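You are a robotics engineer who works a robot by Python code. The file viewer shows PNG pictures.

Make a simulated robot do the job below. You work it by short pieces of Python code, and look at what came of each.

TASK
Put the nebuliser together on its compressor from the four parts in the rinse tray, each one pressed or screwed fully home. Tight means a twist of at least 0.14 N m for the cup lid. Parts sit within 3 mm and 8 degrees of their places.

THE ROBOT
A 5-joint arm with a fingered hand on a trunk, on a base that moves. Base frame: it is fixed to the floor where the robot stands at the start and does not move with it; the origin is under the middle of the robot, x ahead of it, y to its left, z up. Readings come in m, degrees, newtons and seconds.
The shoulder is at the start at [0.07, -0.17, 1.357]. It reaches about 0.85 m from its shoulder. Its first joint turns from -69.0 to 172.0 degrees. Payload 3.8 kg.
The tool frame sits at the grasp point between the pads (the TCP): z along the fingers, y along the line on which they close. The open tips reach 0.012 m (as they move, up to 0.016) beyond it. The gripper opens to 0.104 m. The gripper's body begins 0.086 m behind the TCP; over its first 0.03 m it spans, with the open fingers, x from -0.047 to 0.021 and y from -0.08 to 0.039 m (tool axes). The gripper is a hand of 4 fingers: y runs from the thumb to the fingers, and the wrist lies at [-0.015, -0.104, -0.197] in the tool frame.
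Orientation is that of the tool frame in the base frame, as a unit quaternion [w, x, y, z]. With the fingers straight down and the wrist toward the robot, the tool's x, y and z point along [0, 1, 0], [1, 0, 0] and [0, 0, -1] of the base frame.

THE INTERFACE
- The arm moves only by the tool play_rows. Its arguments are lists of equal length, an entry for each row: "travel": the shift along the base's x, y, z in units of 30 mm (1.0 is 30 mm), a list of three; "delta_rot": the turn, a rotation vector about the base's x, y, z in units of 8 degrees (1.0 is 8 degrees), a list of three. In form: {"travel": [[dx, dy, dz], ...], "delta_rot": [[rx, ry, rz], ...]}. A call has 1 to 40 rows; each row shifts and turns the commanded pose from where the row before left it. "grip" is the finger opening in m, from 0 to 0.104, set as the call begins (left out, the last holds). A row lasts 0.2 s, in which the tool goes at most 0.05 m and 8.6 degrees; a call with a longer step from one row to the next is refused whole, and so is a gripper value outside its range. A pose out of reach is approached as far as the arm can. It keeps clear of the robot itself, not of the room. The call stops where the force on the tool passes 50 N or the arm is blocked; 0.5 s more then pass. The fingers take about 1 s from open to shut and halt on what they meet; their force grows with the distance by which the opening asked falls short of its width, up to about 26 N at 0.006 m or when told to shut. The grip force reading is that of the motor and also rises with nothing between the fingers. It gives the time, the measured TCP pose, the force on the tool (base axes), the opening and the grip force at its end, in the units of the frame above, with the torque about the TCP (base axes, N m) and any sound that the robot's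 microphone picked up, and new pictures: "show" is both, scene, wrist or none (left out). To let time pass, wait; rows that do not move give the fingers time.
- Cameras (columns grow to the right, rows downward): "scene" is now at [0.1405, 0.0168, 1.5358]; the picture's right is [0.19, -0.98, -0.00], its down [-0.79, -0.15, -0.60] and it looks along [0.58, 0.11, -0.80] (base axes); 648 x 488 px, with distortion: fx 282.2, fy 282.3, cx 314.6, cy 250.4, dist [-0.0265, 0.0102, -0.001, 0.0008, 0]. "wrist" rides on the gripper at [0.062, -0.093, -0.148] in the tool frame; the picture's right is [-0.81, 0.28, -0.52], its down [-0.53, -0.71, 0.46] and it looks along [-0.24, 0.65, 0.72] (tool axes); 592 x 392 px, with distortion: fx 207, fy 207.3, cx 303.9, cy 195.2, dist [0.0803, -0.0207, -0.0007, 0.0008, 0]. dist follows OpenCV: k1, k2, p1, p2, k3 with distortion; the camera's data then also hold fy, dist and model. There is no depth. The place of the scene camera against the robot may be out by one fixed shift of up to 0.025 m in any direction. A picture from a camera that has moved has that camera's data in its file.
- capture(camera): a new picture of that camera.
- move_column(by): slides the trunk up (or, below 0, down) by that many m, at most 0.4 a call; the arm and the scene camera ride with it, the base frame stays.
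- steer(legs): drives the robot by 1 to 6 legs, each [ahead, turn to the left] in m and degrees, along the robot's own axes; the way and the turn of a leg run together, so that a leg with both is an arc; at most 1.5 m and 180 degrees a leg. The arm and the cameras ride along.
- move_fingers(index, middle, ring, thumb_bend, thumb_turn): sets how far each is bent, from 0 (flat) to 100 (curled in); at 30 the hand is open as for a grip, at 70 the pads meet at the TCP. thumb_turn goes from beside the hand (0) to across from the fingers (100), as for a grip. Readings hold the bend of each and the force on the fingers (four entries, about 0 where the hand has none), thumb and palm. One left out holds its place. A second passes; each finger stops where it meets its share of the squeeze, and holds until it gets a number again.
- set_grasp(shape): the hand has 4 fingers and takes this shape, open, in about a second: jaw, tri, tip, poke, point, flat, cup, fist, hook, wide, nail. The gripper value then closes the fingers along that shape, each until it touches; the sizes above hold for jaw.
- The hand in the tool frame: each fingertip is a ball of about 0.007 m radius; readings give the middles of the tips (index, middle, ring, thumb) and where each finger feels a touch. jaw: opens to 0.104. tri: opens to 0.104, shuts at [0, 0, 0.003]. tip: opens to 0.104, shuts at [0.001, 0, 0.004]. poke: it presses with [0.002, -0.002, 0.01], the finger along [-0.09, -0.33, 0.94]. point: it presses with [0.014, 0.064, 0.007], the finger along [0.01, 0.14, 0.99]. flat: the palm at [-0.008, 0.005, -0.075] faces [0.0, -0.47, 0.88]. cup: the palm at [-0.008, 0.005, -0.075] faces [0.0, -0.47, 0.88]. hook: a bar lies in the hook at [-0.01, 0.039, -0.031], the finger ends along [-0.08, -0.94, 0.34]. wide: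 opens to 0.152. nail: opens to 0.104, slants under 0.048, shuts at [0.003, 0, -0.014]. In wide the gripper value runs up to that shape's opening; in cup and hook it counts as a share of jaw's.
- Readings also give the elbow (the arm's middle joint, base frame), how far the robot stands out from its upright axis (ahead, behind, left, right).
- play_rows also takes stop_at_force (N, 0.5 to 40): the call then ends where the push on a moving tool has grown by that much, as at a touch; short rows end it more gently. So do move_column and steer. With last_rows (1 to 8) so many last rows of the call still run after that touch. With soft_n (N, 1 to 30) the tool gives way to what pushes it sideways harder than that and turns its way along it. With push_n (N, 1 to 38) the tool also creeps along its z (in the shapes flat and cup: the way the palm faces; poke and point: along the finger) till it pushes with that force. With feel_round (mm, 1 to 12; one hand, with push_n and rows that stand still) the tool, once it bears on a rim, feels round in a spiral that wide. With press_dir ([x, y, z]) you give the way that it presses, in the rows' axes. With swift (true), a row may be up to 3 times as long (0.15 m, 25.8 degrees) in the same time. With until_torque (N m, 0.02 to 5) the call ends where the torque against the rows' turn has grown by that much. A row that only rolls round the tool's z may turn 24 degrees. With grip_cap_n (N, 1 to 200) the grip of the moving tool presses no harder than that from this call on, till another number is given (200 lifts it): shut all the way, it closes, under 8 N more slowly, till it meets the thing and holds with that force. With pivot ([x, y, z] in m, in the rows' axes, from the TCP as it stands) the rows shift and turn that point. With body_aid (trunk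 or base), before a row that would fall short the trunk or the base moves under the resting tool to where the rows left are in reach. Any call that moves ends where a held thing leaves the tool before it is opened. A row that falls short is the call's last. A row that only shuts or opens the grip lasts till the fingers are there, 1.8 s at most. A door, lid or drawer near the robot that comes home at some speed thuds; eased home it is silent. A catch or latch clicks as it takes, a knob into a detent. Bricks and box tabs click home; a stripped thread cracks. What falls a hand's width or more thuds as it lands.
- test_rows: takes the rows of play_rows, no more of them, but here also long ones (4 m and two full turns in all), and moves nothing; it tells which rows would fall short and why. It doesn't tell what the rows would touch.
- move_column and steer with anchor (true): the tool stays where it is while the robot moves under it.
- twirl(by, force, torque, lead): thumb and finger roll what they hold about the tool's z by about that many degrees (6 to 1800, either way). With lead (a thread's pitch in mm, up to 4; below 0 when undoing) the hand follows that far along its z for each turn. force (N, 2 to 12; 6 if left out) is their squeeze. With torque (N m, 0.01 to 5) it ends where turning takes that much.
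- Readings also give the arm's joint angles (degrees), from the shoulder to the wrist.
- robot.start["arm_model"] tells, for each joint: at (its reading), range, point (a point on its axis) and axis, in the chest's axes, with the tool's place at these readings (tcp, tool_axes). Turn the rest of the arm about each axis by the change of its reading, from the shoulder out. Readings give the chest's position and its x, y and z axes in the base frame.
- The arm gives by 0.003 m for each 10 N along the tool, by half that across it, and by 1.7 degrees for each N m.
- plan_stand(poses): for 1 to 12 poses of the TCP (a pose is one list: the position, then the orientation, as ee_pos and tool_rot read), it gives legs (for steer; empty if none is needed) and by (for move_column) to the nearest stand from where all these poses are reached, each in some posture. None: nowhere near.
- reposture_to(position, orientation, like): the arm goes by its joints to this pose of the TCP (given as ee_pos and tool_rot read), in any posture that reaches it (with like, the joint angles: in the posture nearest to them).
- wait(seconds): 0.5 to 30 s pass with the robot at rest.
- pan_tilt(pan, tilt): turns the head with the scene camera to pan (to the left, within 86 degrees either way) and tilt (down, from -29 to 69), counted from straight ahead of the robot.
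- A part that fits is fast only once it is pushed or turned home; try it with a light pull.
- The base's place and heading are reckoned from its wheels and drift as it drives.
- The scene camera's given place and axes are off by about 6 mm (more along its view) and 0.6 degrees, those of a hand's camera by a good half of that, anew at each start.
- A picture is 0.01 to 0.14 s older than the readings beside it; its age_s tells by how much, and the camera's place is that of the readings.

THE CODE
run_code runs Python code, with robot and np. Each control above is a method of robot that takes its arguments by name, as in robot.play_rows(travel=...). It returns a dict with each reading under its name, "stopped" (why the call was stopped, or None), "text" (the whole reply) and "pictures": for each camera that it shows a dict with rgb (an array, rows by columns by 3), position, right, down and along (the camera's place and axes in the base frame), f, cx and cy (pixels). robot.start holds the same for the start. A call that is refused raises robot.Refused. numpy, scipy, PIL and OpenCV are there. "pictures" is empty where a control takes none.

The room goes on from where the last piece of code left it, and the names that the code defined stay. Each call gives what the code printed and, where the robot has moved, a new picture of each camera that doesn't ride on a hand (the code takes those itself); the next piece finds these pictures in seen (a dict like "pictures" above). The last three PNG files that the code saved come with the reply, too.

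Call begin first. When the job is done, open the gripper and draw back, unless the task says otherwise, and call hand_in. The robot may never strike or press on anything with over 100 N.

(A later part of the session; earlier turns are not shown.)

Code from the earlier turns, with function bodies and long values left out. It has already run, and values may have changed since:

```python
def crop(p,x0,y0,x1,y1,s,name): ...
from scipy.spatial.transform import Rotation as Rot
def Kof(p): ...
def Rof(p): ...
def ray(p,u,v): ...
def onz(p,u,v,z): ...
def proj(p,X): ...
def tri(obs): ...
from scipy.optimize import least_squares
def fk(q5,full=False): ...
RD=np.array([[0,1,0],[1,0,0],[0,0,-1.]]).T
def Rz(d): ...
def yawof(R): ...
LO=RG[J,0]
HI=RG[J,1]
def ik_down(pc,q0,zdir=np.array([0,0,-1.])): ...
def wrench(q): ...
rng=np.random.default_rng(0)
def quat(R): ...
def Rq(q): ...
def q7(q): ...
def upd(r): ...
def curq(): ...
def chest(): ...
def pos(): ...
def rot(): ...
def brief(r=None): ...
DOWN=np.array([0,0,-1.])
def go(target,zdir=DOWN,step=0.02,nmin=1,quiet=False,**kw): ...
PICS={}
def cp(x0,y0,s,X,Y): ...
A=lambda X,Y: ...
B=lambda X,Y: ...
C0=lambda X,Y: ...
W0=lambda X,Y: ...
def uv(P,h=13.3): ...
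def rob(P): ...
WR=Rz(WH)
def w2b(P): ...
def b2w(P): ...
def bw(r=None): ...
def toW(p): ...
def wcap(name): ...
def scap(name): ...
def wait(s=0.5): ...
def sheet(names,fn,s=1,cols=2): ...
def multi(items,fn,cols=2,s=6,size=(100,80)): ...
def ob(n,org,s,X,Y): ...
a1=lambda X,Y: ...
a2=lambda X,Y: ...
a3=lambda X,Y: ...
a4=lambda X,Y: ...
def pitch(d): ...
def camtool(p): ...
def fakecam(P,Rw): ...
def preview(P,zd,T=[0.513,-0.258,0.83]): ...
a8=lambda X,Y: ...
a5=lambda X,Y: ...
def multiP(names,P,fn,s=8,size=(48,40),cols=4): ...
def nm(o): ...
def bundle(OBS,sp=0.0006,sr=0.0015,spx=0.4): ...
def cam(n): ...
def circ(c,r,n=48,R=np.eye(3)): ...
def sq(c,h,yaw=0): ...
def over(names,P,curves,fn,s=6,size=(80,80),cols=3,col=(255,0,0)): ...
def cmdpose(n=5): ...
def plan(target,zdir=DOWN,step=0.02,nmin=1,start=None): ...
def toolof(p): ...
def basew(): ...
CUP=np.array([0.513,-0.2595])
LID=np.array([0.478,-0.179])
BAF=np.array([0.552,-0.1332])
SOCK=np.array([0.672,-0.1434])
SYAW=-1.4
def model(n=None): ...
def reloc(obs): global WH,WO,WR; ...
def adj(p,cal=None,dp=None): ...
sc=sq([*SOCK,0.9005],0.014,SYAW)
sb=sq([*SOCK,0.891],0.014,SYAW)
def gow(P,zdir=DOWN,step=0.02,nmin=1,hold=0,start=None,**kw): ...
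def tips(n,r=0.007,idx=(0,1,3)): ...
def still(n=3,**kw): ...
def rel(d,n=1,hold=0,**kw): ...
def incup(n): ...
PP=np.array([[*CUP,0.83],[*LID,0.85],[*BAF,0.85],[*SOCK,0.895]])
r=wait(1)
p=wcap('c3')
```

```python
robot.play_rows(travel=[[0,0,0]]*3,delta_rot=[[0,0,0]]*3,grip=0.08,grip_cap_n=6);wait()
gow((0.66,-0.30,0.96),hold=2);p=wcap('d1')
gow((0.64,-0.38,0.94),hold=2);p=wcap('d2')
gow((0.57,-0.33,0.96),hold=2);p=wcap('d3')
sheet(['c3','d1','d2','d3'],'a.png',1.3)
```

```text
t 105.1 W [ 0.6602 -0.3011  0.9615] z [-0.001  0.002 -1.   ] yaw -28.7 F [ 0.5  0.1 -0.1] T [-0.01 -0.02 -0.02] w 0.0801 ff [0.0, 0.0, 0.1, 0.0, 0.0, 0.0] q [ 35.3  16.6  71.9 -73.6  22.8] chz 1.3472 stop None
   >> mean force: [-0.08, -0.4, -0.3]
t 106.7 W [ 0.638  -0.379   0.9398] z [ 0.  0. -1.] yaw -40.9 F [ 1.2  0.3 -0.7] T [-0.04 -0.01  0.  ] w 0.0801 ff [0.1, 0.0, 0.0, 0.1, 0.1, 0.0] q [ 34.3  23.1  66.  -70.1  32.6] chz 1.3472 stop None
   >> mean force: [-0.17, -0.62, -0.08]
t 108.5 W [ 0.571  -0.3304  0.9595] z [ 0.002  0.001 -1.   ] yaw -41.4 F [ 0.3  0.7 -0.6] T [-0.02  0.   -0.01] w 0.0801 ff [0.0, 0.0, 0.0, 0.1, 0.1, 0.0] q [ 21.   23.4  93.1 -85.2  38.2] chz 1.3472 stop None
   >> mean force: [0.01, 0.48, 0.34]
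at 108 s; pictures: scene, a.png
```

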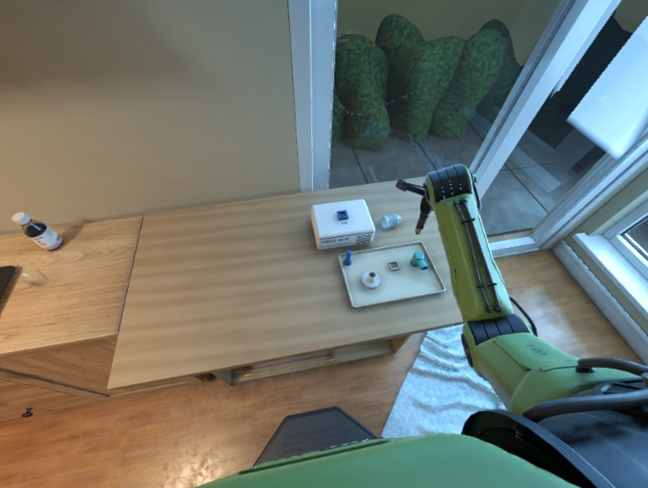

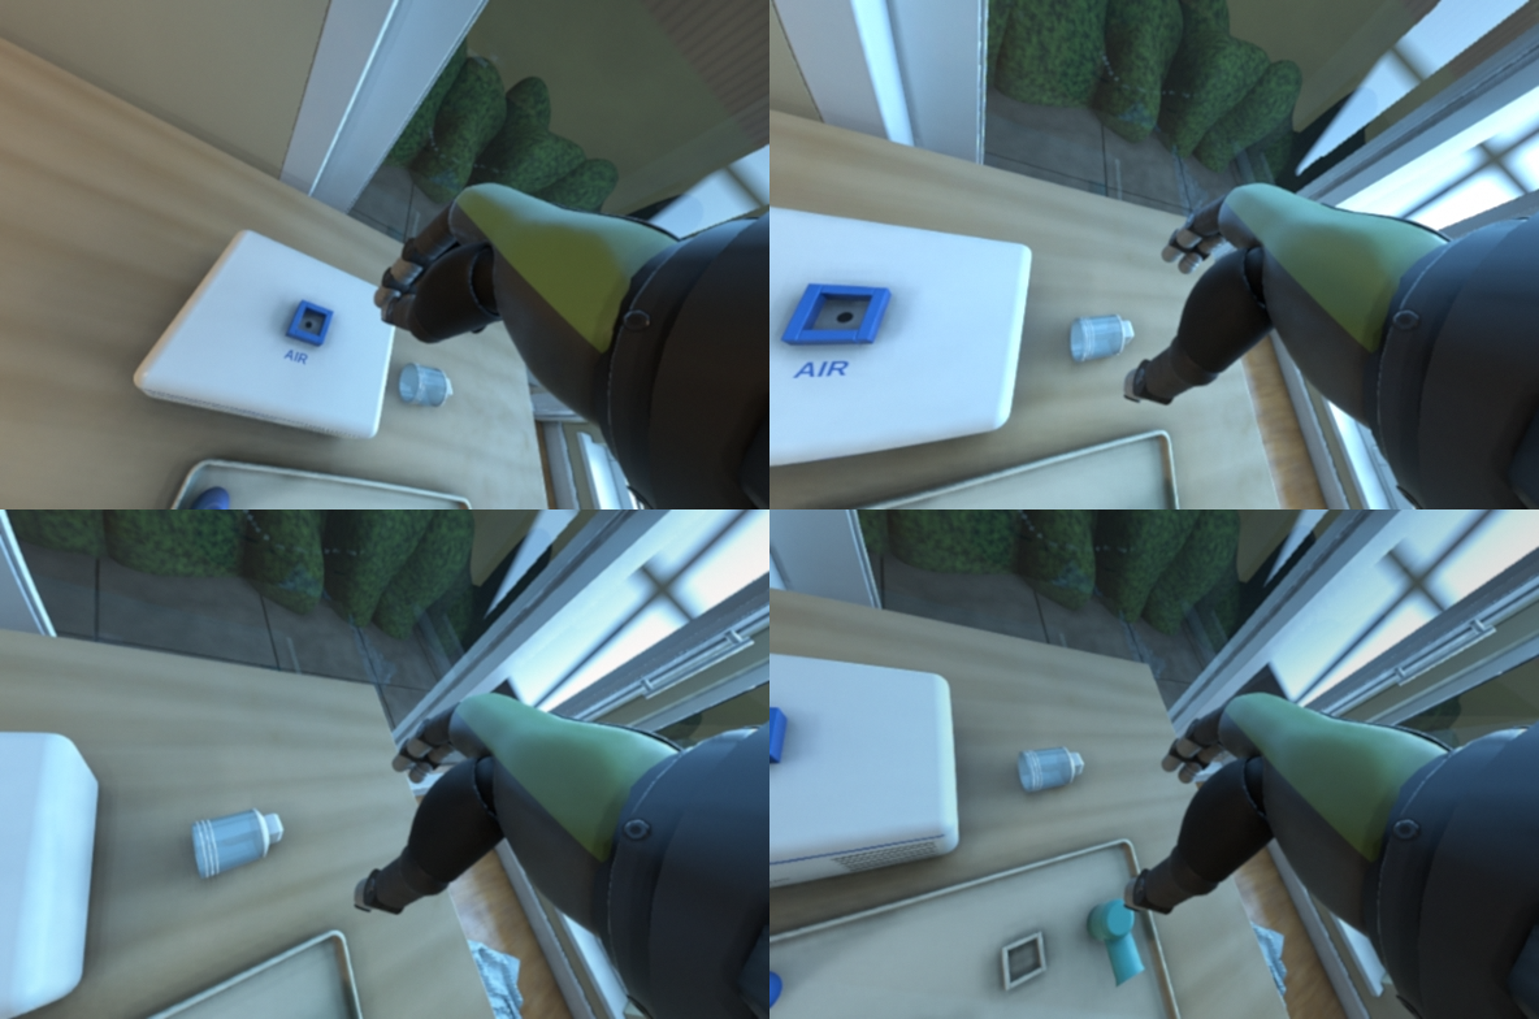

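```python
gow((0.62,-0.45,0.92),hold=2);p=wcap('d4')
print(onz(cam('d2'),237/1.3,(842-510)/1.3,0.84),onz(cam('d1'),(1100-770)/1.3,338/1.3,0.84),tri([(cam('d2'),237/1.3,(842-510)/1.3),(cam('d1'),(1100-770)/1.3,338/1.3),(cam('d3'),(1049-770)/1.3,(769-510)/1.3)]))
g=over(['d1','d2','d3','d4'],[0.652,-0.283,0.84],[],'a.png',s=7,size=(100,76),cols=2)
```

```text
t 110.5 W [ 0.6203 -0.4489  0.9187] z [ 0.002 -0.001 -1.   ] yaw -50.7 F [ 0.3 -0.3 -0.3] T [-0.    0.03  0.03] w 0.0801 ff [0.1, 0.0, 0.0, 0.0, 0.0, 0.0] q [ 35.7  28.   55.9 -64.8  39.3] chz 1.3472 stop None
   >> mean force: [0.34, -0.35, -0.24]
[ 0.6667 -0.3013  0.84  ] [ 0.6665 -0.2997  0.84  ] (array([ 0.6677, -0.3013,  0.8356]), [array([-0.6,  0.1]), array([-0. , -0.2]), array([0.5, 0.2])])
at 110 s; pictures: scene, a.png
```

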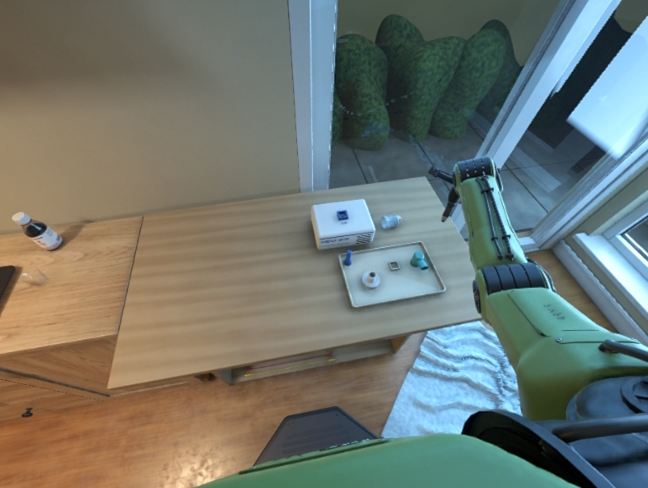

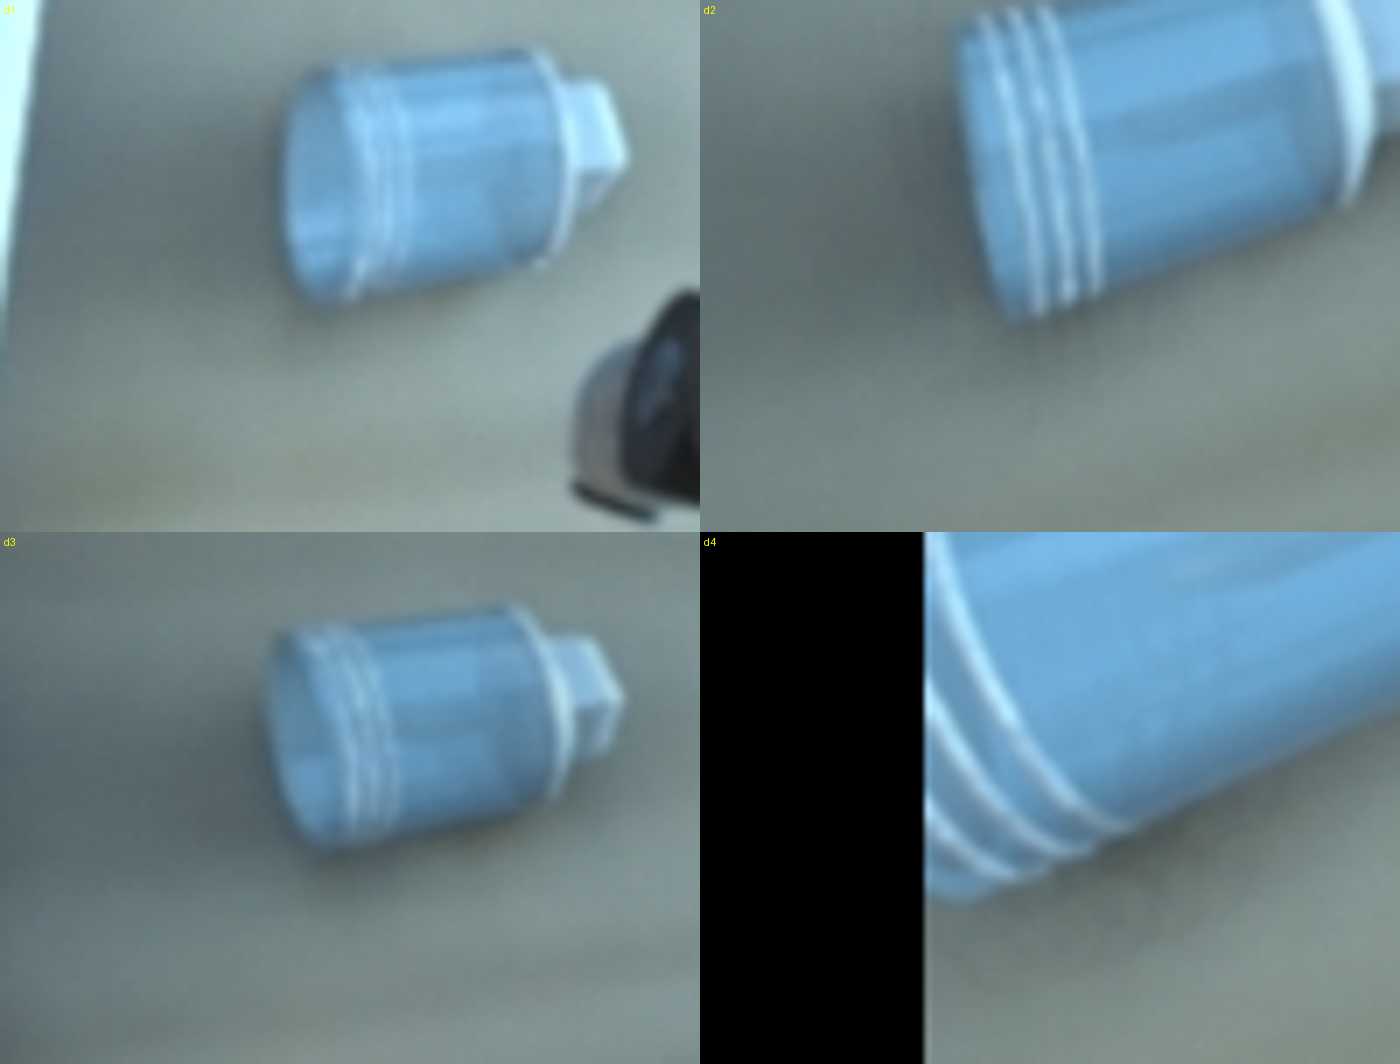

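```python
def cupmodel(P,M,foot=0.0085):
    # P: middle of the foot's underside, M: columns = cup axes (z toward the rim)
    f0=P+sq([0,0,0],foot)@M.T; f1=P+sq([0,0,0.013],foot)@M.T
    return [circ(P+M[:,2]*0.053,0.020,R=M),circ(P+M[:,2]*0.015,0.020,R=M),f0,f1]+[np.array([f0[i],f1[i]]) for i in range(4)]
def lying(c,yaw,roll):
    z=Rz(yaw)@[0,1,0]; x=Rz(yaw)@[1,0,0]; y=np.cross(z,x)
    M=np.c_[x,y,z]@Rz(roll); return np.array(c)-z*0.033,M
P,M=lying([0.666,-0.296,0.8405],10,0)
g=over(['d1','d2','d3','d4'],[0.668,-0.305,0.84],cupmodel(P,M),'a.png',s=5,size=(150,110),cols=2)
crop(PICS['d4'],0,150,250,392,5,'b.png')
```

```text
at 110 s; pictures: a.png, b.png
```

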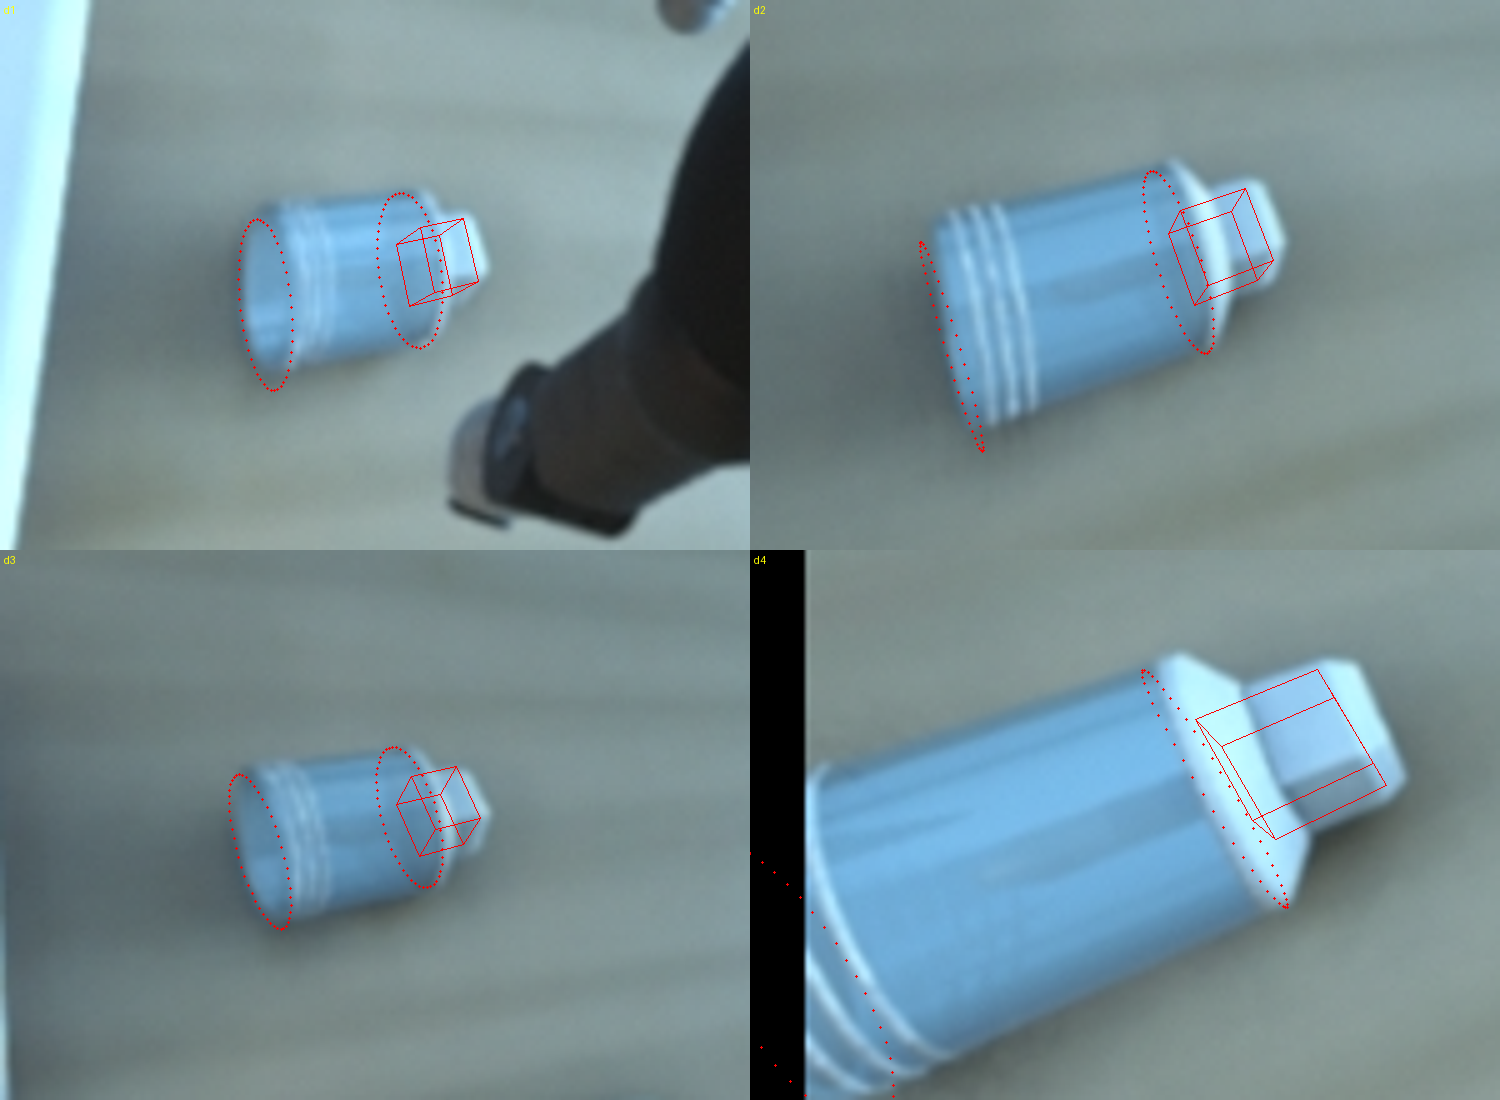

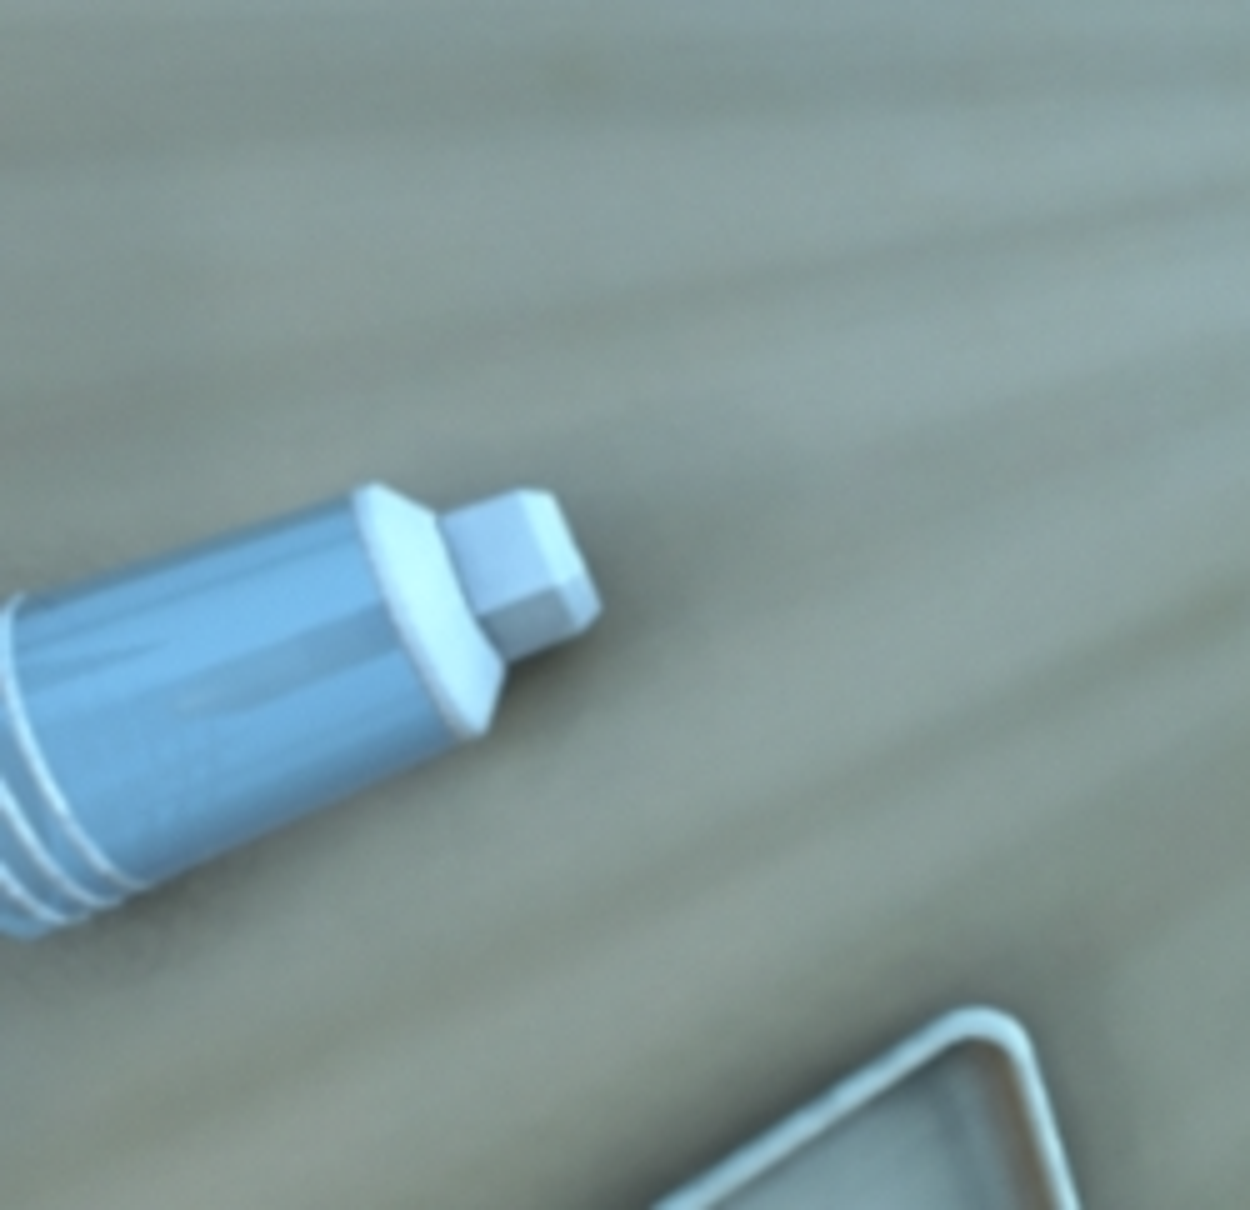

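```python
d4=lambda X,Y:(cam('d4'),)+cp(0,150,5,X,Y)
sil=[d4(22,597),d4(200,538),d4(350,492),d4(150,887),d4(300,815),d4(455,738),g('d2',1005,205),g('d2',1160,164),g('d2',1040,406),g('d2',1200,353),g('d1',335,200),g('d1',415,190),g('d1',335,362),g('d1',420,345),g('d3',310,762),g('d3',400,748),g('d3',335,910),g('d3',420,893)]
rim=[g('d2',935,228),g('d2',985,427),g('d1',245,280),g('d3',238,830)]
def raydist(o,P,z):
    a,d=ray(*o); n=np.cross(d,z); return abs((a-P)@n)/np.linalg.norm(n)
def circdist(o,C,r,M):
    q=proj(o[0],circ(C,r,400,M)); return np.linalg.norm(q-np.array(o[1:]),axis=1).min()
def f(x):
    P,M=lying(x[:3],x[3],x[4]); R,h,hb,hc,H=x[5:10]
    res=[(raydist(o,P,M[:,2])-R)/0.0004 for o in sil]
    res+=[circdist(o,P+M[:,2]*H,R,M)/0.8 for o in rim]
    # corners: local x = W x, local y = down
    for (sx,sy),c1,c0 in [((1,-1),d4(525,490),d4(552,493)),((-1,-1),d4(556,585),d4(583,575)),((-1,1),d4(585,628),d4(601,606))]:
        res+=list((proj(c1[0],P+M@[sx*h,sy*h,hc])[0]-c1[1:])/0.6); res+=list((proj(c0[0],P+M@[sx*hb,sy*hb,0])[0]-c0[1:])/0.6)
    o=g('d2',1285,238); res+=list((proj(o[0],P+M@[-hb,-hb,0])[0]-o[1:])/0.8)
    o=g('d1',489,268); res+=list((proj(o[0],P+M@[-hb,-hb,0])[0]-o[1:])/0.8)
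    o=g('d3',490,812); res+=list((proj(o[0],P+M@[-hb,-hb,0])[0]-o[1:])/0.8)
    return np.array(res)
best=None
for r0 in (-30,0,30):
    s=least_squares(f,[0.667,-0.298,0.84,5,r0,0.02,0.008,0.006,0.002,0.053],x_scale=[.001]*3+[1,1]+[.001]*5); print(s.x,s.cost)
    if best is None or s.cost<best.cost: best=s
x=best.x; print(best.fun.round(1)); LY=x.copy()
P,M=lying(x[:3],x[3],x[4])
g=over(['d1','d2','d3','d4'],[0.668,-0.305,0.84],cupmodel(P,M,x[6]),'a.png',s=5,size=(150,110),cols=2)
```

```text
[ 0.6692 -0.2989  0.8367  5.7314 13.0054  0.0201  0.0089  0.0076  0.003
  0.0542] 34.13498128521272
[ 0.6692 -0.2989  0.8367  5.7315 13.0053  0.0201  0.0089  0.0076  0.003
  0.0542] 34.13498136209188
[ 0.6692 -0.2989  0.8367  5.7314 13.0066  0.0201  0.0089  0.0076  0.003
  0.0542] 34.13498124382531
[ 1.6  1.8  0.9 -0.1 -0.9 -2.5 -0.4  1.6 -1.5  0.4 -1.9 -0.8  0.4  0.4
 -2.8 -0.4  1.7  2.4  1.   1.   0.4  0.4 -1.4  0.6 -0.2 -0.   1.6 -0.5
  0.9 -1.8 -0.3  0.1  1.   0.7 -1.5  2.  -2.1  0.7 -1.9  0.1]
at 110 s; pictures: a.png
```

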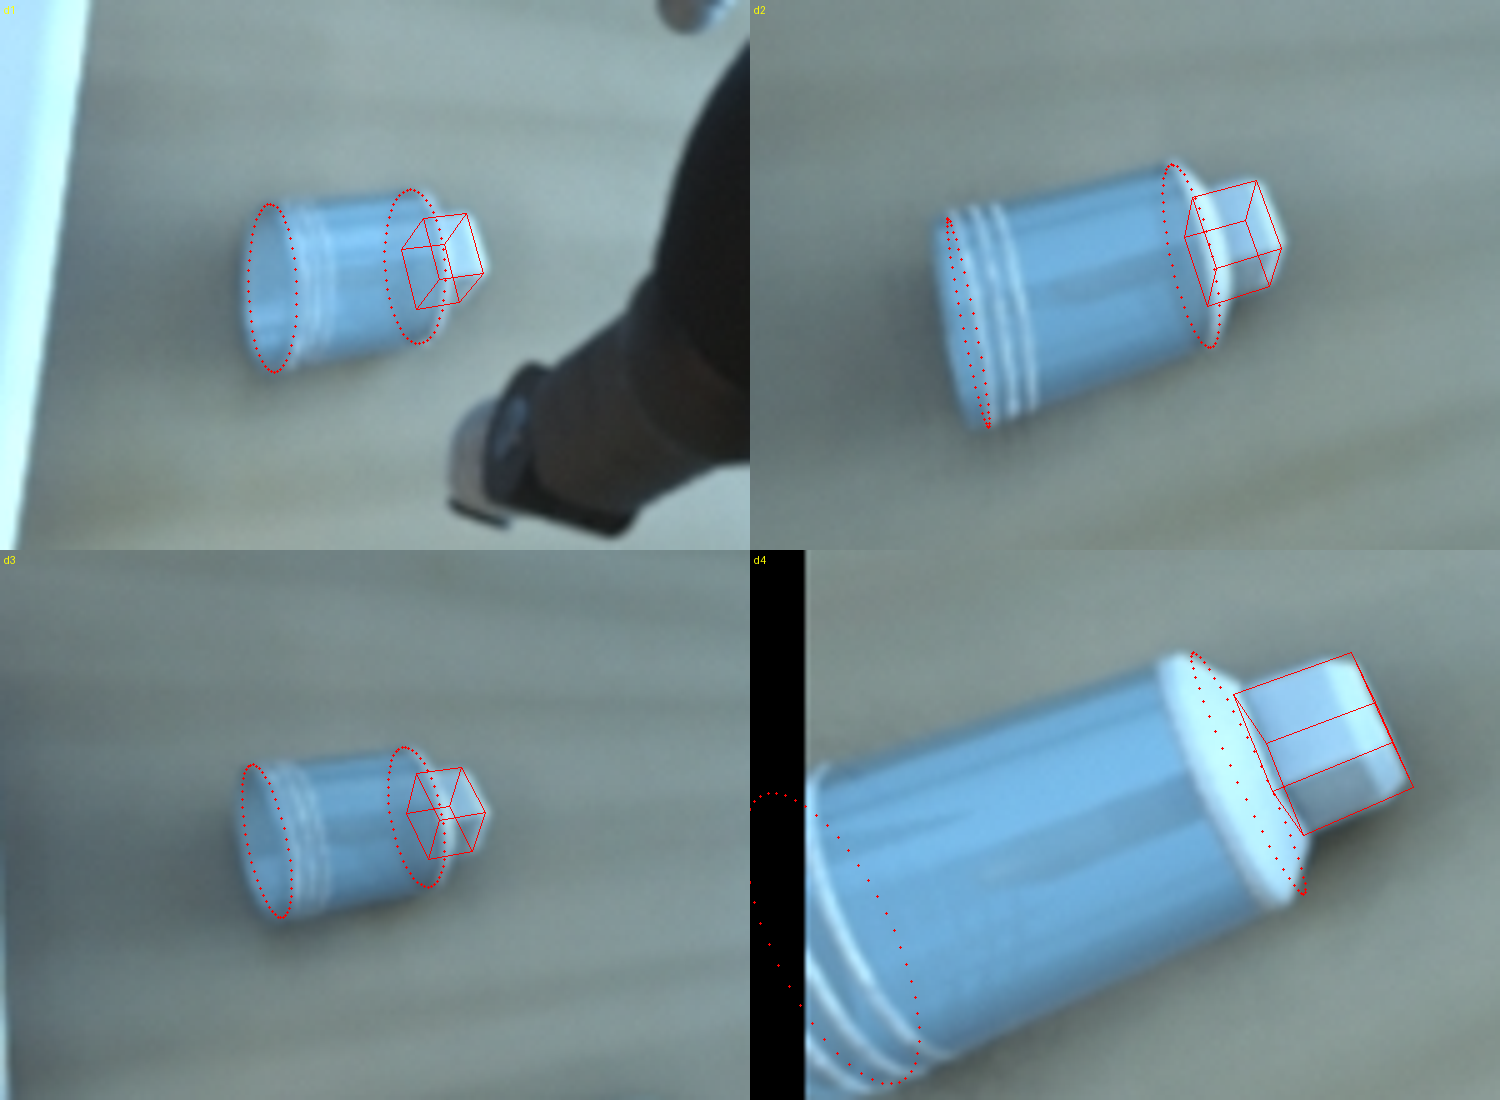

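```python
def chestW():
    c,C=chest(); return b2w(c),WR.T@C
def ik6(P,R,q0,z0=1.3,dh=0):
    c,C=chestW(); C=Rz(dh)@C
    def f(x):
        p,Rr=fk(x[:5]); cc=np.array([c[0],c[1],x[5]])
        return np.r_[(cc+C@p-P)*10,Rot.from_matrix(C@Rr@R.T).as_rotvec()]
    s=least_squares(f,np.r_[np.clip(q0,LO+1e-3,HI-1e-3),z0],bounds=(np.r_[LO,0.9],np.r_[HI,1.485]),x_scale=[30]*5+[0.1])
    return s.x,np.linalg.norm(s.fun)
def sols6(P,R,dh=0,n=8):
    out=[]
    for i in range(n):
        x,e=ik6(P,R,rng.uniform([-40,-10,30,-90,-100],[60,90,130,60,100]),rng.uniform(1.1,1.45),dh)
        if e<1e-4 and not any(np.abs(x-s).max()<1 for s in out): out.append(x)
    return out
def Rx(d): return Rot.from_euler('x',d,degrees=True).as_matrix()
def Ry(d): return Rot.from_euler('y',d,degrees=True).as_matrix()
CP,CM=lying(LY[:3],LY[3],LY[4]); CC=CP+CM[:,2]*0.034
def pickR(beta,gam): return Rz(LY[3])@Ry(gam)@Rx(-beta)@RD
print(pickR(25,0))
for beta in (15,25,35):
  for gam in (-20,-10,0,10):
    R=pickR(beta,gam); P=CC-R[:,2]*0.004
    print(beta,gam,[x.round(2).tolist() for x in sols6(P,R,n=5)])
```

```text
[[-0.0905  0.995   0.0422]
 [ 0.9018  0.0999 -0.4205]
 [-0.4226  0.     -0.9063]]
15 -20 []
15 -10 []
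15 0 []
15 10 []
25 -20 [[24.08, 17.79, 90.81, -55.57, -8.33, 1.17]]
25 -10 [[29.47, 16.11, 85.38, -64.69, -13.89, 1.18]]
25 0 []
25 10 []
35 -20 []
35 -10 []
35 0 []
35 10 []
at 110 s; pictures: none, as the robot has not moved
```

```python
def ik_axis(Pt,pw,at,aw,q0,chz,dh=0):
    # point Pt (tool frame) goes to pw (W), direction at (tool) goes to aw (W)
    c,C=chestW(); C=Rz(dh)@C; cc=np.array([c[0],c[1],chz])
    def f(q):
        p,R=fk(q); return np.r_[(cc+C@(p+R@Pt)-pw)*10,C@R@at-aw]
    s=least_squares(f,np.clip(q0,LO+1e-3,HI-1e-3),bounds=(LO,HI),x_scale=30)
    p,R,pts,_=fk(s.x,True)
    return s.x,np.linalg.norm(s.fun),cc+C@p,C@R,cc+pts@C.T
Pt=np.array([0,0,0.004])
for beta in (15,25,35):
    at=np.array([np.cos(np.radians(beta)),0,-np.sin(np.radians(beta))])
    print('beta',beta)
    for chz in (1.15,1.2,1.25,1.3,1.35,1.4):
        q,e,p,R,pts=ik_axis(Pt,CC,at,CM[:,2],np.array([30,15,80,-65,-10.]),chz)
        print('  pick',chz,q.round(0),'%.0e'%e,'y elev %.1f'%np.degrees(np.arcsin(R[2,1])),'elbow',pts[2].round(2))
    for chz in (1.1,1.15,1.2,1.25,1.3,1.35,1.4):
        q,e,p,R,pts=ik_axis(Pt,np.array([*SOCK,0.925]),at,np.array([0,0,1.]),np.array([20,30,80,0,90.]),chz)
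        print('  place',chz,q.round(0),'%.0e'%e,'phi %.1f'%yawof(R),'elbow',pts[2].round(2),'wrist',pts[3].round(2))
```

```text
beta 15
  pick 1.15 [ 59.  14.  48. -89. -24.] 3e-11 y elev -22.4 elbow [ 0.37 -0.21  1.  ]
  pick 1.2 [ 57.  13.  42. -81. -24.] 2e-14 y elev -22.3 elbow [ 0.36 -0.21  1.04]
  pick 1.25 [ 56.  13.  34. -71. -23.] 6e-12 y elev -21.3 elbow [ 0.36 -0.21  1.09]
  pick 1.3 [ 57.  12.  20. -57. -22.] 3e-13 y elev -19.1 elbow [ 0.37 -0.2   1.15]
  pick 1.35 [ 60.  12.   2. -34. -21.] 2e-02 y elev -11.9 elbow [ 0.37 -0.2   1.21]
  pick 1.4 [ 50.  12.   7. -19. -17.] 6e-02 y elev -0.7 elbow [ 0.35 -0.2   1.21]
  place 1.1 [ 21.   8. 111. -54.  88.] 3e-11 phi -56.5 elbow [ 0.22 -0.17  0.8 ] wrist [ 0.45 -0.17  0.96]
  place 1.15 [ 16.   7. 107. -45.  88.] 2e-09 phi -55.9 elbow [ 0.19 -0.17  0.83] wrist [ 0.45 -0.17  0.96]
  place 1.2 [ 13.   7. 100. -35.  88.] 1e-11 phi -55.4 elbow [ 0.18 -0.17  0.88] wrist [ 0.45 -0.17  0.96]
  place 1.25 [ 11.   6.  92. -26.  87.] 1e-12 phi -55.0 elbow [ 0.17 -0.17  0.93] wrist [ 0.45 -0.17  0.96]
  place 1.3 [ 11.   6.  83. -16.  87.] 8e-14 phi -54.7 elbow [ 0.17 -0.16  0.97] wrist [ 0.45 -0.17  0.96]
  place 1.35 [12.  5. 71. -5. 86.] 3e-11 phi -54.6 elbow [ 0.17 -0.16  1.03] wrist [ 0.45 -0.17  0.96]
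  place 1.4 [16.  5. 56.  7. 85.] 3e-11 phi -54.5 elbow [ 0.19 -0.16  1.08] wrist [ 0.45 -0.17  0.96]
beta 25
  pick 1.15 [ 35.  16.  85. -75. -17.] 6e-11 y elev 4.3 elbow [ 0.28 -0.22  0.9 ]
  pick 1.2 [ 27.  16.  84. -59. -13.] 6e-03 y elev 12.1 elbow [ 0.25 -0.22  0.92]
  pick 1.25 [ 26.  15.  76. -52. -13.] 2e-02 y elev 10.6 elbow [ 0.24 -0.22  0.97]
  pick 1.3 [ 26.  14.  67. -43. -14.] 4e-02 y elev 9.8 elbow [ 0.24 -0.21  1.02]
  pick 1.35 [ 28.  13.  54. -32. -14.] 5e-02 y elev 10.0 elbow [ 0.25 -0.21  1.07]
  pick 1.4 [ 32.  12.  36. -15. -15.] 6e-02 y elev 12.0 elbow [ 0.27 -0.2   1.13]
  place 1.1 [ 25.   7. 112. -67.  81.] 1e-15 phi -55.9 elbow [ 0.24 -0.17  0.81] wrist [ 0.46 -0.16  1.  ]
  place 1.15 [ 20.   7. 108. -58.  81.] 9e-15 phi -55.3 elbow [ 0.22 -0.17  0.84] wrist [ 0.46 -0.16  1.  ]
  place 1.2 [ 16.   7. 103. -49.  81.] 8e-10 phi -54.8 elbow [ 0.2  -0.17  0.88] wrist [ 0.46 -0.17  1.  ]
  place 1.25 [ 14.   6.  96. -40.  81.] 4e-10 phi -54.3 elbow [ 0.18 -0.17  0.93] wrist [ 0.46 -0.17  1.  ]
  place 1.3 [ 12.   6.  88. -30.  80.] 5e-11 phi -53.9 elbow [ 0.17 -0.16  0.98] wrist [ 0.46 -0.17  1.  ]
  place 1.35 [ 13.   5.  77. -20.  80.] 3e-13 phi -53.6 elbow [ 0.17 -0.16  1.03] wrist [ 0.46 -0.17  1.  ]
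  place 1.4 [15.  5. 64. -9. 79.] 1e-09 phi -53.4 elbow [ 0.19 -0.16  1.08] wrist [ 0.46 -0.17  1.  ]
beta 35
  pick 1.15 [ 29.  17.  91. -65. -19.] 1e-01 y elev 11.9 elbow [ 0.25 -0.23  0.88]
  pick 1.2 [ 27.  16.  84. -59. -19.] 1e-01 y elev 9.8 elbow [ 0.25 -0.22  0.92]
  pick 1.25 [ 26.  15.  76. -52. -20.] 2e-01 y elev 8.3 elbow [ 0.24 -0.22  0.97]
  pick 1.3 [ 26.  14.  67. -43. -21.] 2e-01 y elev 7.6 elbow [ 0.24 -0.21  1.02]
  pick 1.35 [ 28.  13.  55. -32. -21.] 2e-01 y elev 7.8 elbow [ 0.25 -0.21  1.07]
  pick 1.4 [ 32.  12.  36. -15. -22.] 2e-01 y elev 9.9 elbow [ 0.27 -0.2   1.13]
  place 1.1 [ 31.   6. 111. -79.  73.] 5e-13 phi -53.9 elbow [ 0.27 -0.17  0.83] wrist [ 0.47 -0.16  1.03]
  place 1.15 [ 25.   6. 108. -70.  74.] 4e-14 phi -53.5 elbow [ 0.24 -0.17  0.86] wrist [ 0.47 -0.16  1.03]
  place 1.2 [ 21.   6. 103. -61.  74.] 6e-15 phi -53.0 elbow [ 0.22 -0.17  0.89] wrist [ 0.47 -0.16  1.03]
  place 1.25 [ 17.   6.  97. -52.  74.] 6e-15 phi -52.5 elbow [ 0.2  -0.17  0.94] wrist [ 0.47 -0.17  1.03]
  place 1.3 [ 15.   6.  90. -43.  73.] 3e-15 phi -52.0 elbow [ 0.19 -0.16  0.98] wrist [ 0.47 -0.17  1.03]
  place 1.35 [ 15.   5.  81. -33.  73.] 2e-10 phi -51.7 elbow [ 0.19 -0.16  1.03] wrist [ 0.47 -0.17  1.03]
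  place 1.4 [ 16.   5.  69. -22.  72.] 3e-12 phi -51.4 elbow [ 0.19 -0.16  1.08] wrist [ 0.47 -0.17  1.03]
at 110 s; pictures: none, as the robot has not moved
```

```python
def wrap90(a): return (a+45)%90-45
for beta in (20,25,30):
    at=np.array([np.cos(np.radians(beta)),0,-np.sin(np.radians(beta))])
    print('beta',beta)
    for dh in (0,5,10):
      for chz in (1.2,1.27):
        q,e,p,R,pts=ik_axis(Pt,CC,at,CM[:,2],np.array([35,15,80,-65,-10.]),chz,dh)
        if e>1e-3: continue
        Mt=R.T@CM # cup axes in tool
        # foot yaw minus tool-y yaw when upright
        yt=np.array([0,1,0.]); off=np.degrees(np.arctan2(np.cross(yt,Mt[:,0])@at,yt@Mt[:,0]))
        print('  pick dh',dh,chz,q.round(0),'y elev %.1f'%np.degrees(np.arcsin(R[2,1])),'need phi %.1f'%wrap90(SYAW-off),'elbow',pts[2].round(2))
    for dh in (-5,0,10,20,30):
      o=[]
      for chz in (1.2,1.3,1.4):
        q,e,p,R,pts=ik_axis(Pt,np.array([*SOCK,0.925]),at,np.array([0,0,1.]),np.array([20,30,80,0,90.]),chz,dh)
        o.append((chz,q.round(0).tolist(),'phi %.0f'%yawof(R)) if e<1e-3 else None)
      print('  place dh',dh,o)
```

```text
beta 20
  pick dh 0 1.2 [ 45.  14.  62. -79. -22.] y elev -12.2 need phi -2.2 elbow [ 0.33 -0.21  0.99]
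  pick dh 0 1.27 [ 41.  13.  55. -66. -20.] y elev -9.6 need phi -4.8 elbow [ 0.31 -0.21  1.04]
  pick dh 5 1.2 [ 50.  18.  53. -85. -23.] y elev -22.1 need phi 7.7 elbow [ 0.36 -0.21  1.02]
  pick dh 5 1.27 [ 47.  17.  45. -71. -21.] y elev -20.1 need phi 5.7 elbow [ 0.35 -0.2   1.07]
  pick dh 10 1.2 [ 54.  23.  43. -87. -25.] y elev -30.1 need phi 15.7 elbow [ 0.39 -0.2   1.04]
  pick dh 10 1.27 [ 52.  22.  33. -73. -23.] y elev -28.0 need phi 13.6 elbow [ 0.39 -0.19  1.1 ]
  place dh -5 [(1.2, [17.0, -1.0, 99.0, -41.0, 77.0], 'phi -56'), (1.3, [14.0, -1.0, 82.0, -22.0, 77.0], 'phi -56'), (1.4, [18.0, -1.0, 56.0, 0.0, 77.0], 'phi -56')]
  place dh 0 [(1.2, [14.0, 7.0, 102.0, -42.0, 85.0], 'phi -55'), (1.3, [11.0, 6.0, 85.0, -23.0, 84.0], 'phi -54'), (1.4, [15.0, 5.0, 60.0, -1.0, 82.0], 'phi -54')]
  place dh 10 [(1.2, [7.0, 25.0, 107.0, -42.0, 104.0], 'phi -52'), (1.3, [4.0, 21.0, 90.0, -21.0, 100.0], 'phi -50'), (1.4, [8.0, 16.0, 66.0, -1.0, 95.0], 'phi -49')]
  place dh 20 [(1.2, [-10.0, 54.0, 106.0, -27.0, 134.0], 'phi -41'), (1.3, [-7.0, 40.0, 89.0, -11.0, 119.0], 'phi -40'), (1.4, [0.0, 29.0, 66.0, 6.0, 108.0], 'phi -41')]
  place dh 30 [(1.2, [-22.0, 75.0, 74.0, 35.0, 146.0], 'phi -2'), (1.3, [-18.0, 57.0, 74.0, 20.0, 134.0], 'phi -18'), (1.4, [-8.0, 41.0, 59.0, 21.0, 120.0], 'phi -29')]
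beta 25
  pick dh 5 1.2 [ 38.  19.  71. -79. -19.] y elev -10.2 need phi -4.2 elbow [ 0.32 -0.22  0.97]
  pick dh 5 1.27 [ 28.  19.  71. -60. -13.] y elev 0.2 need phi -14.6 elbow [ 0.27 -0.22  1.  ]
  pick dh 10 1.2 [ 45.  24.  60. -87. -23.] y elev -23.1 need phi 8.7 elbow [ 0.36 -0.21  1.  ]
  pick dh 10 1.27 [ 40.  22.  54. -74. -20.] y elev -19.9 need phi 5.5 elbow [ 0.34 -0.2   1.05]
  place dh -5 [(1.2, [19.0, -1.0, 99.0, -48.0, 73.0], 'phi -55'), (1.3, [15.0, -1.0, 84.0, -29.0, 73.0], 'phi -55'), (1.4, [17.0, -1.0, 60.0, -8.0, 74.0], 'phi -55')]
  place dh 0 [(1.2, [16.0, 7.0, 103.0, -49.0, 81.0], 'phi -55'), (1.3, [12.0, 6.0, 88.0, -30.0, 80.0], 'phi -54'), (1.4, [15.0, 5.0, 64.0, -9.0, 79.0], 'phi -53')]
  place dh 10 [(1.2, [9.0, 24.0, 108.0, -50.0, 100.0], 'phi -54'), (1.3, [5.0, 21.0, 93.0, -29.0, 97.0], 'phi -50'), (1.4, [8.0, 17.0, 70.0, -8.0, 92.0], 'phi -49')]
  place dh 20 [(1.2, [-7.0, 50.0, 111.0, -42.0, 129.0], 'phi -48'), (1.3, [-7.0, 40.0, 94.0, -21.0, 117.0], 'phi -42'), (1.4, [-1.0, 30.0, 71.0, -3.0, 106.0], 'phi -42')]
  place dh 30 [(1.2, [-25.0, 78.0, 76.0, 33.0, 145.0], 'phi -1'), (1.3, [-21.0, 60.0, 79.0, 13.0, 134.0], 'phi -19'), (1.4, [-10.0, 42.0, 65.0, 12.0, 119.0], 'phi -30')]
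beta 30
  pick dh 10 1.2 [ 31.  26.  79. -79. -15.] y elev -7.9 need phi -6.5 elbow [ 0.31 -0.23  0.95]
  place dh -5 [(1.2, [21.0, -1.0, 100.0, -54.0, 70.0], 'phi -54'), (1.3, [16.0, -1.0, 86.0, -36.0, 70.0], 'phi -54'), (1.4, [18.0, -1.0, 63.0, -15.0, 70.0], 'phi -54')]
  place dh 0 [(1.2, [18.0, 6.0, 103.0, -55.0, 78.0], 'phi -54'), (1.3, [14.0, 6.0, 89.0, -36.0, 77.0], 'phi -53'), (1.4, [15.0, 5.0, 67.0, -16.0, 76.0], 'phi -53')]
  place dh 10 [(1.2, [11.0, 23.0, 109.0, -57.0, 96.0], 'phi -55'), (1.3, [6.0, 21.0, 95.0, -37.0, 93.0], 'phi -51'), (1.4, [8.0, 17.0, 73.0, -16.0, 89.0], 'phi -49')]
  place dh 20 [(1.2, [-2.0, 46.0, 114.0, -55.0, 122.0], 'phi -54'), (1.3, [-5.0, 39.0, 97.0, -31.0, 114.0], 'phi -45'), (1.4, [-1.0, 30.0, 75.0, -11.0, 104.0], 'phi -43')]
  place dh 30 [(1.2, [-27.0, 82.0, 77.0, 31.0, 145.0], 'phi 0'), (1.3, [-23.0, 63.0, 84.0, 5.0, 134.0], 'phi -21'), (1.4, [-12.0, 44.0, 71.0, 3.0, 118.0], 'phi -31')]
at 110 s; pictures: none, as the robot has not moved
```

```python
def fkW(q,full=False):
    c,C=chestW(); p,R,pts,_=fk(q,True)
    return (c+C@p,C@R,c+pts@C.T) if full else (c+C@p,C@R)
def meas():
    p=wcap('_m'); P,R=toolof(p); return P,R
def rows_from_q(qs):
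    ps=[fkW(q) for q in qs]; tr=[];dr=[]
    for (p0,R0),(p1,R1) in zip(ps[:-1],ps[1:]):
        tr.append((WR@(p1-p0)/0.03).tolist()); dr.append((WR@np.degrees(Rot.from_matrix(R1@R0.T).as_rotvec())/8).tolist())
    return tr,dr
def plan_axis(Pt,pw,at,aw,step=0.015,nmin=1,maxrot=0.6):
    Pm,Rm=meas(); q0=curq(); Pf,Rf=fkW(q0); chz=chestW()[0][2]
    Pt=np.array(Pt,float); at=np.array(at,float); aw=np.array(aw,float)/np.linalg.norm(aw)
    s0=Pf+Rf@Pt; s1=s0+(np.array(pw)-(Pm+Rm@Pt)); a0=Rf@at; a1=Rf@Rm.T@aw
    n=max(nmin,int(np.ceil(np.linalg.norm(s1-s0)/step)))
    while True:
        qs=[q0]
        for i in range(1,n+1):
            t=i/n; a=a0*(1-t)+a1*t; a/=np.linalg.norm(a)
            q,e,_,_,_=ik_axis(Pt,s0+(s1-s0)*t,at,a,qs[-1],chz)
            if e>1e-3: raise Exception('IK fail %s %s'%(q,e))
            qs.append(q)
        tr,dr=rows_from_q(qs); m=np.linalg.norm(dr,axis=1).max()
        if m<=maxrot: return tr,dr,qs
        n=int(np.ceil(n*m/maxrot*1.05))
def run(tr,dr,hold=2,**kw):
    tr=tr+[[0,0,0]]*hold; dr=dr+[[0,0,0]]*hold
    assert len(tr)<=40,len(tr)
    t=robot.test_rows(travel=tr,delta_rot=dr)['text']
    if 'would fall short' in t: raise Exception(t)
    r=upd(robot.play_rows(travel=tr,delta_rot=dr,**kw)); bw(r)
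    if 'out of reach' in r['text'] or 'left the tool' in r['text']: raise Exception('short or lost')
    return r
def goa(Pt,pw,at,aw,step=0.015,nmin=1,hold=2,**kw):
    tr,dr,qs=plan_axis(Pt,pw,at,aw,step,nmin); return run(tr,dr,hold,**kw)
def god(pw,**kw): return goa([0,0,0],pw,[0,0,1],DOWN,**kw)
def plan_q(q1,maxrot=0.7,step=0.025):
    q0=curq(); n=2
    while True:
        qs=[q0+(np.array(q1)-q0)*t for t in np.linspace(0,1,n+1)]; tr,dr=rows_from_q(qs)
        m=max(np.linalg.norm(dr,axis=1).max()/maxrot,np.linalg.norm(tr,axis=1).max()*0.03/step)
        if m<=1: return tr,dr,qs
        n=int(np.ceil(n*m*1.03))
def col(by,**kw):
    r=upd(robot.move_column(by=by,**kw)); bw(r); return r
BETA=25; AT_=np.array([np.cos(np.radians(BETA)),0,-np.sin(np.radians(BETA))]); PT_=np.array([0,0,0.002])
god((0.62,-0.36,0.97))
r=upd(robot.steer(legs=[[0,5.5-basew()[2]]]));print(basew())
for chz in (1.22,1.24,1.26,1.28):
    q,e,p,R,pts=ik_axis(PT_,CC,AT_,CM[:,2],np.array([35,15,80,-65,-10.]),chz);print(chz,q.round(1),e,np.degrees(np.arcsin(R[2,1])))
```

```text
t 112.4 W [ 0.6205 -0.3612  0.973 ] z [-0.003 -0.003 -1.   ] yaw -41.7 F [-0.5 -0.2  0.4] T [-0.02 -0.02  0.  ] w 0.0801 ff [0.1, 0.0, 0.0, 0.0, 0.0, 0.0] q [ 31.6  23.5  78.  -80.1  34.2] chz 1.3472 stop None
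   >> mean force: [-0.43, -0.11, 0.01]
[0.002  0.0389 5.2124]
1.22 [ 37.5  19.6  68.5 -76.4 -18.9] 3.488570166774292e-14 -10.826537624434007
1.24 [ 35.4  19.5  67.7 -71.9 -17.6] 1.4948605847107531e-12 -9.047237270169845
1.26 [ 32.8  19.4  67.3 -66.6 -15.9] 5.025276727319034e-15 -6.3956007933837675
1.28 [ 25.3  20.3  71.6 -54.3  -9.8] 9.081901205276178e-14 3.8061611920432994
at 114 s; pictures: scene
```

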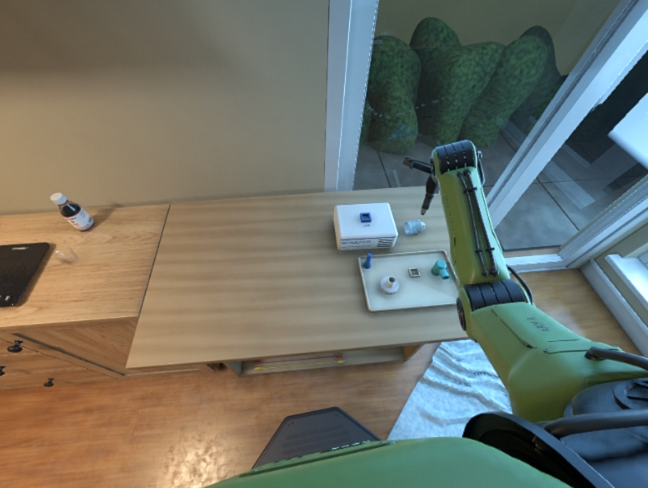

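```python
zd=pickR(25,-2)[:,2]; print(zd,pickR(25,-2)[:,1])
q,e,p,R,pts=ik_axis(PT_,CC,[0,0,1],zd,np.array([28,19,70,-60,-13.]),1.275);print(q,e,R[:,1],R@AT_,CM[:,2],pts[2])
col(0.04)
tr,dr,qs=plan_q(q)
for qq in qs: print(fkW(qq)[0],end=' ')
run(tr,dr,grip=0.066)
p=wcap('e0')
def cupmodel(P,M,foot=0.0089):
    f0=P+sq([0,0,0.0025],foot)@M.T; f1=P+sq([0,0,0.012],foot)@M.T
    return [circ(P+M[:,2]*0.056,0.020,R=M),circ(P+M[:,2]*0.018,0.020,R=M),f0,f1]+[np.array([f0[i],f1[i]]) for i in range(4)]
g=over(['e0'],CC,cupmodel(CP,CM)+tips('e0'),'a.png',s=8,size=(140,120),cols=1)
crop(p,0,0,592,392,2,'w.png')
```

```text
[ 0.0737 -0.4173 -0.9058] [0.9944 0.0998 0.0349]
[ 26.5623  20.1737  71.3689 -56.8864 -10.6043] 1.862107481289622e-14 [0.9948 0.0953 0.037 ] [-0.0953  0.9954  0.0002] [-0.0999  0.995   0.    ] [ 0.2673 -0.2231  1.0034]
t 114.8 W [ 0.6561 -0.3024  1.0119] z [-0.002 -0.001 -1.   ] yaw -36.3 F [-0.4  0.5 -1. ] T [0.01 0.03 0.02] w 0.0801 ff [0.0, 0.0, 0.1, 0.1, 0.0, 0.0] q [ 31.3  23.5  78.1 -79.9  34.4] chz 1.3874 stop None
[ 0.6558 -0.3006  1.0117] [ 0.6573 -0.3     1.0043] [ 0.6588 -0.2995  0.997 ] [ 0.6602 -0.2992  0.9898] [ 0.6617 -0.2989  0.9828] [ 0.6633 -0.2987  0.9759] [ 0.6648 -0.2986  0.9693] [ 0.6664 -0.2985  0.9629] [ 0.668  -0.2983  0.9567] [ 0.6696 -0.2981  0.9508] t 117.1 W [ 0.6698 -0.2979  0.9505] z [ 0.074 -0.42  -0.904] yaw 5.6 F [ 0.2 -0.5 -0.4] T [0.04 0.   0.03] w 0.0652 ff [0.0, 0.0, 0.1, 0.0, 0.1, 0.0] q [ 26.5  20.2  71.5 -56.9 -10.8] chz 1.3874 stop None
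   >> mean force: [0.32, 0.02, -0.25]
at 117 s; pictures: scene, a.png, w.png
```

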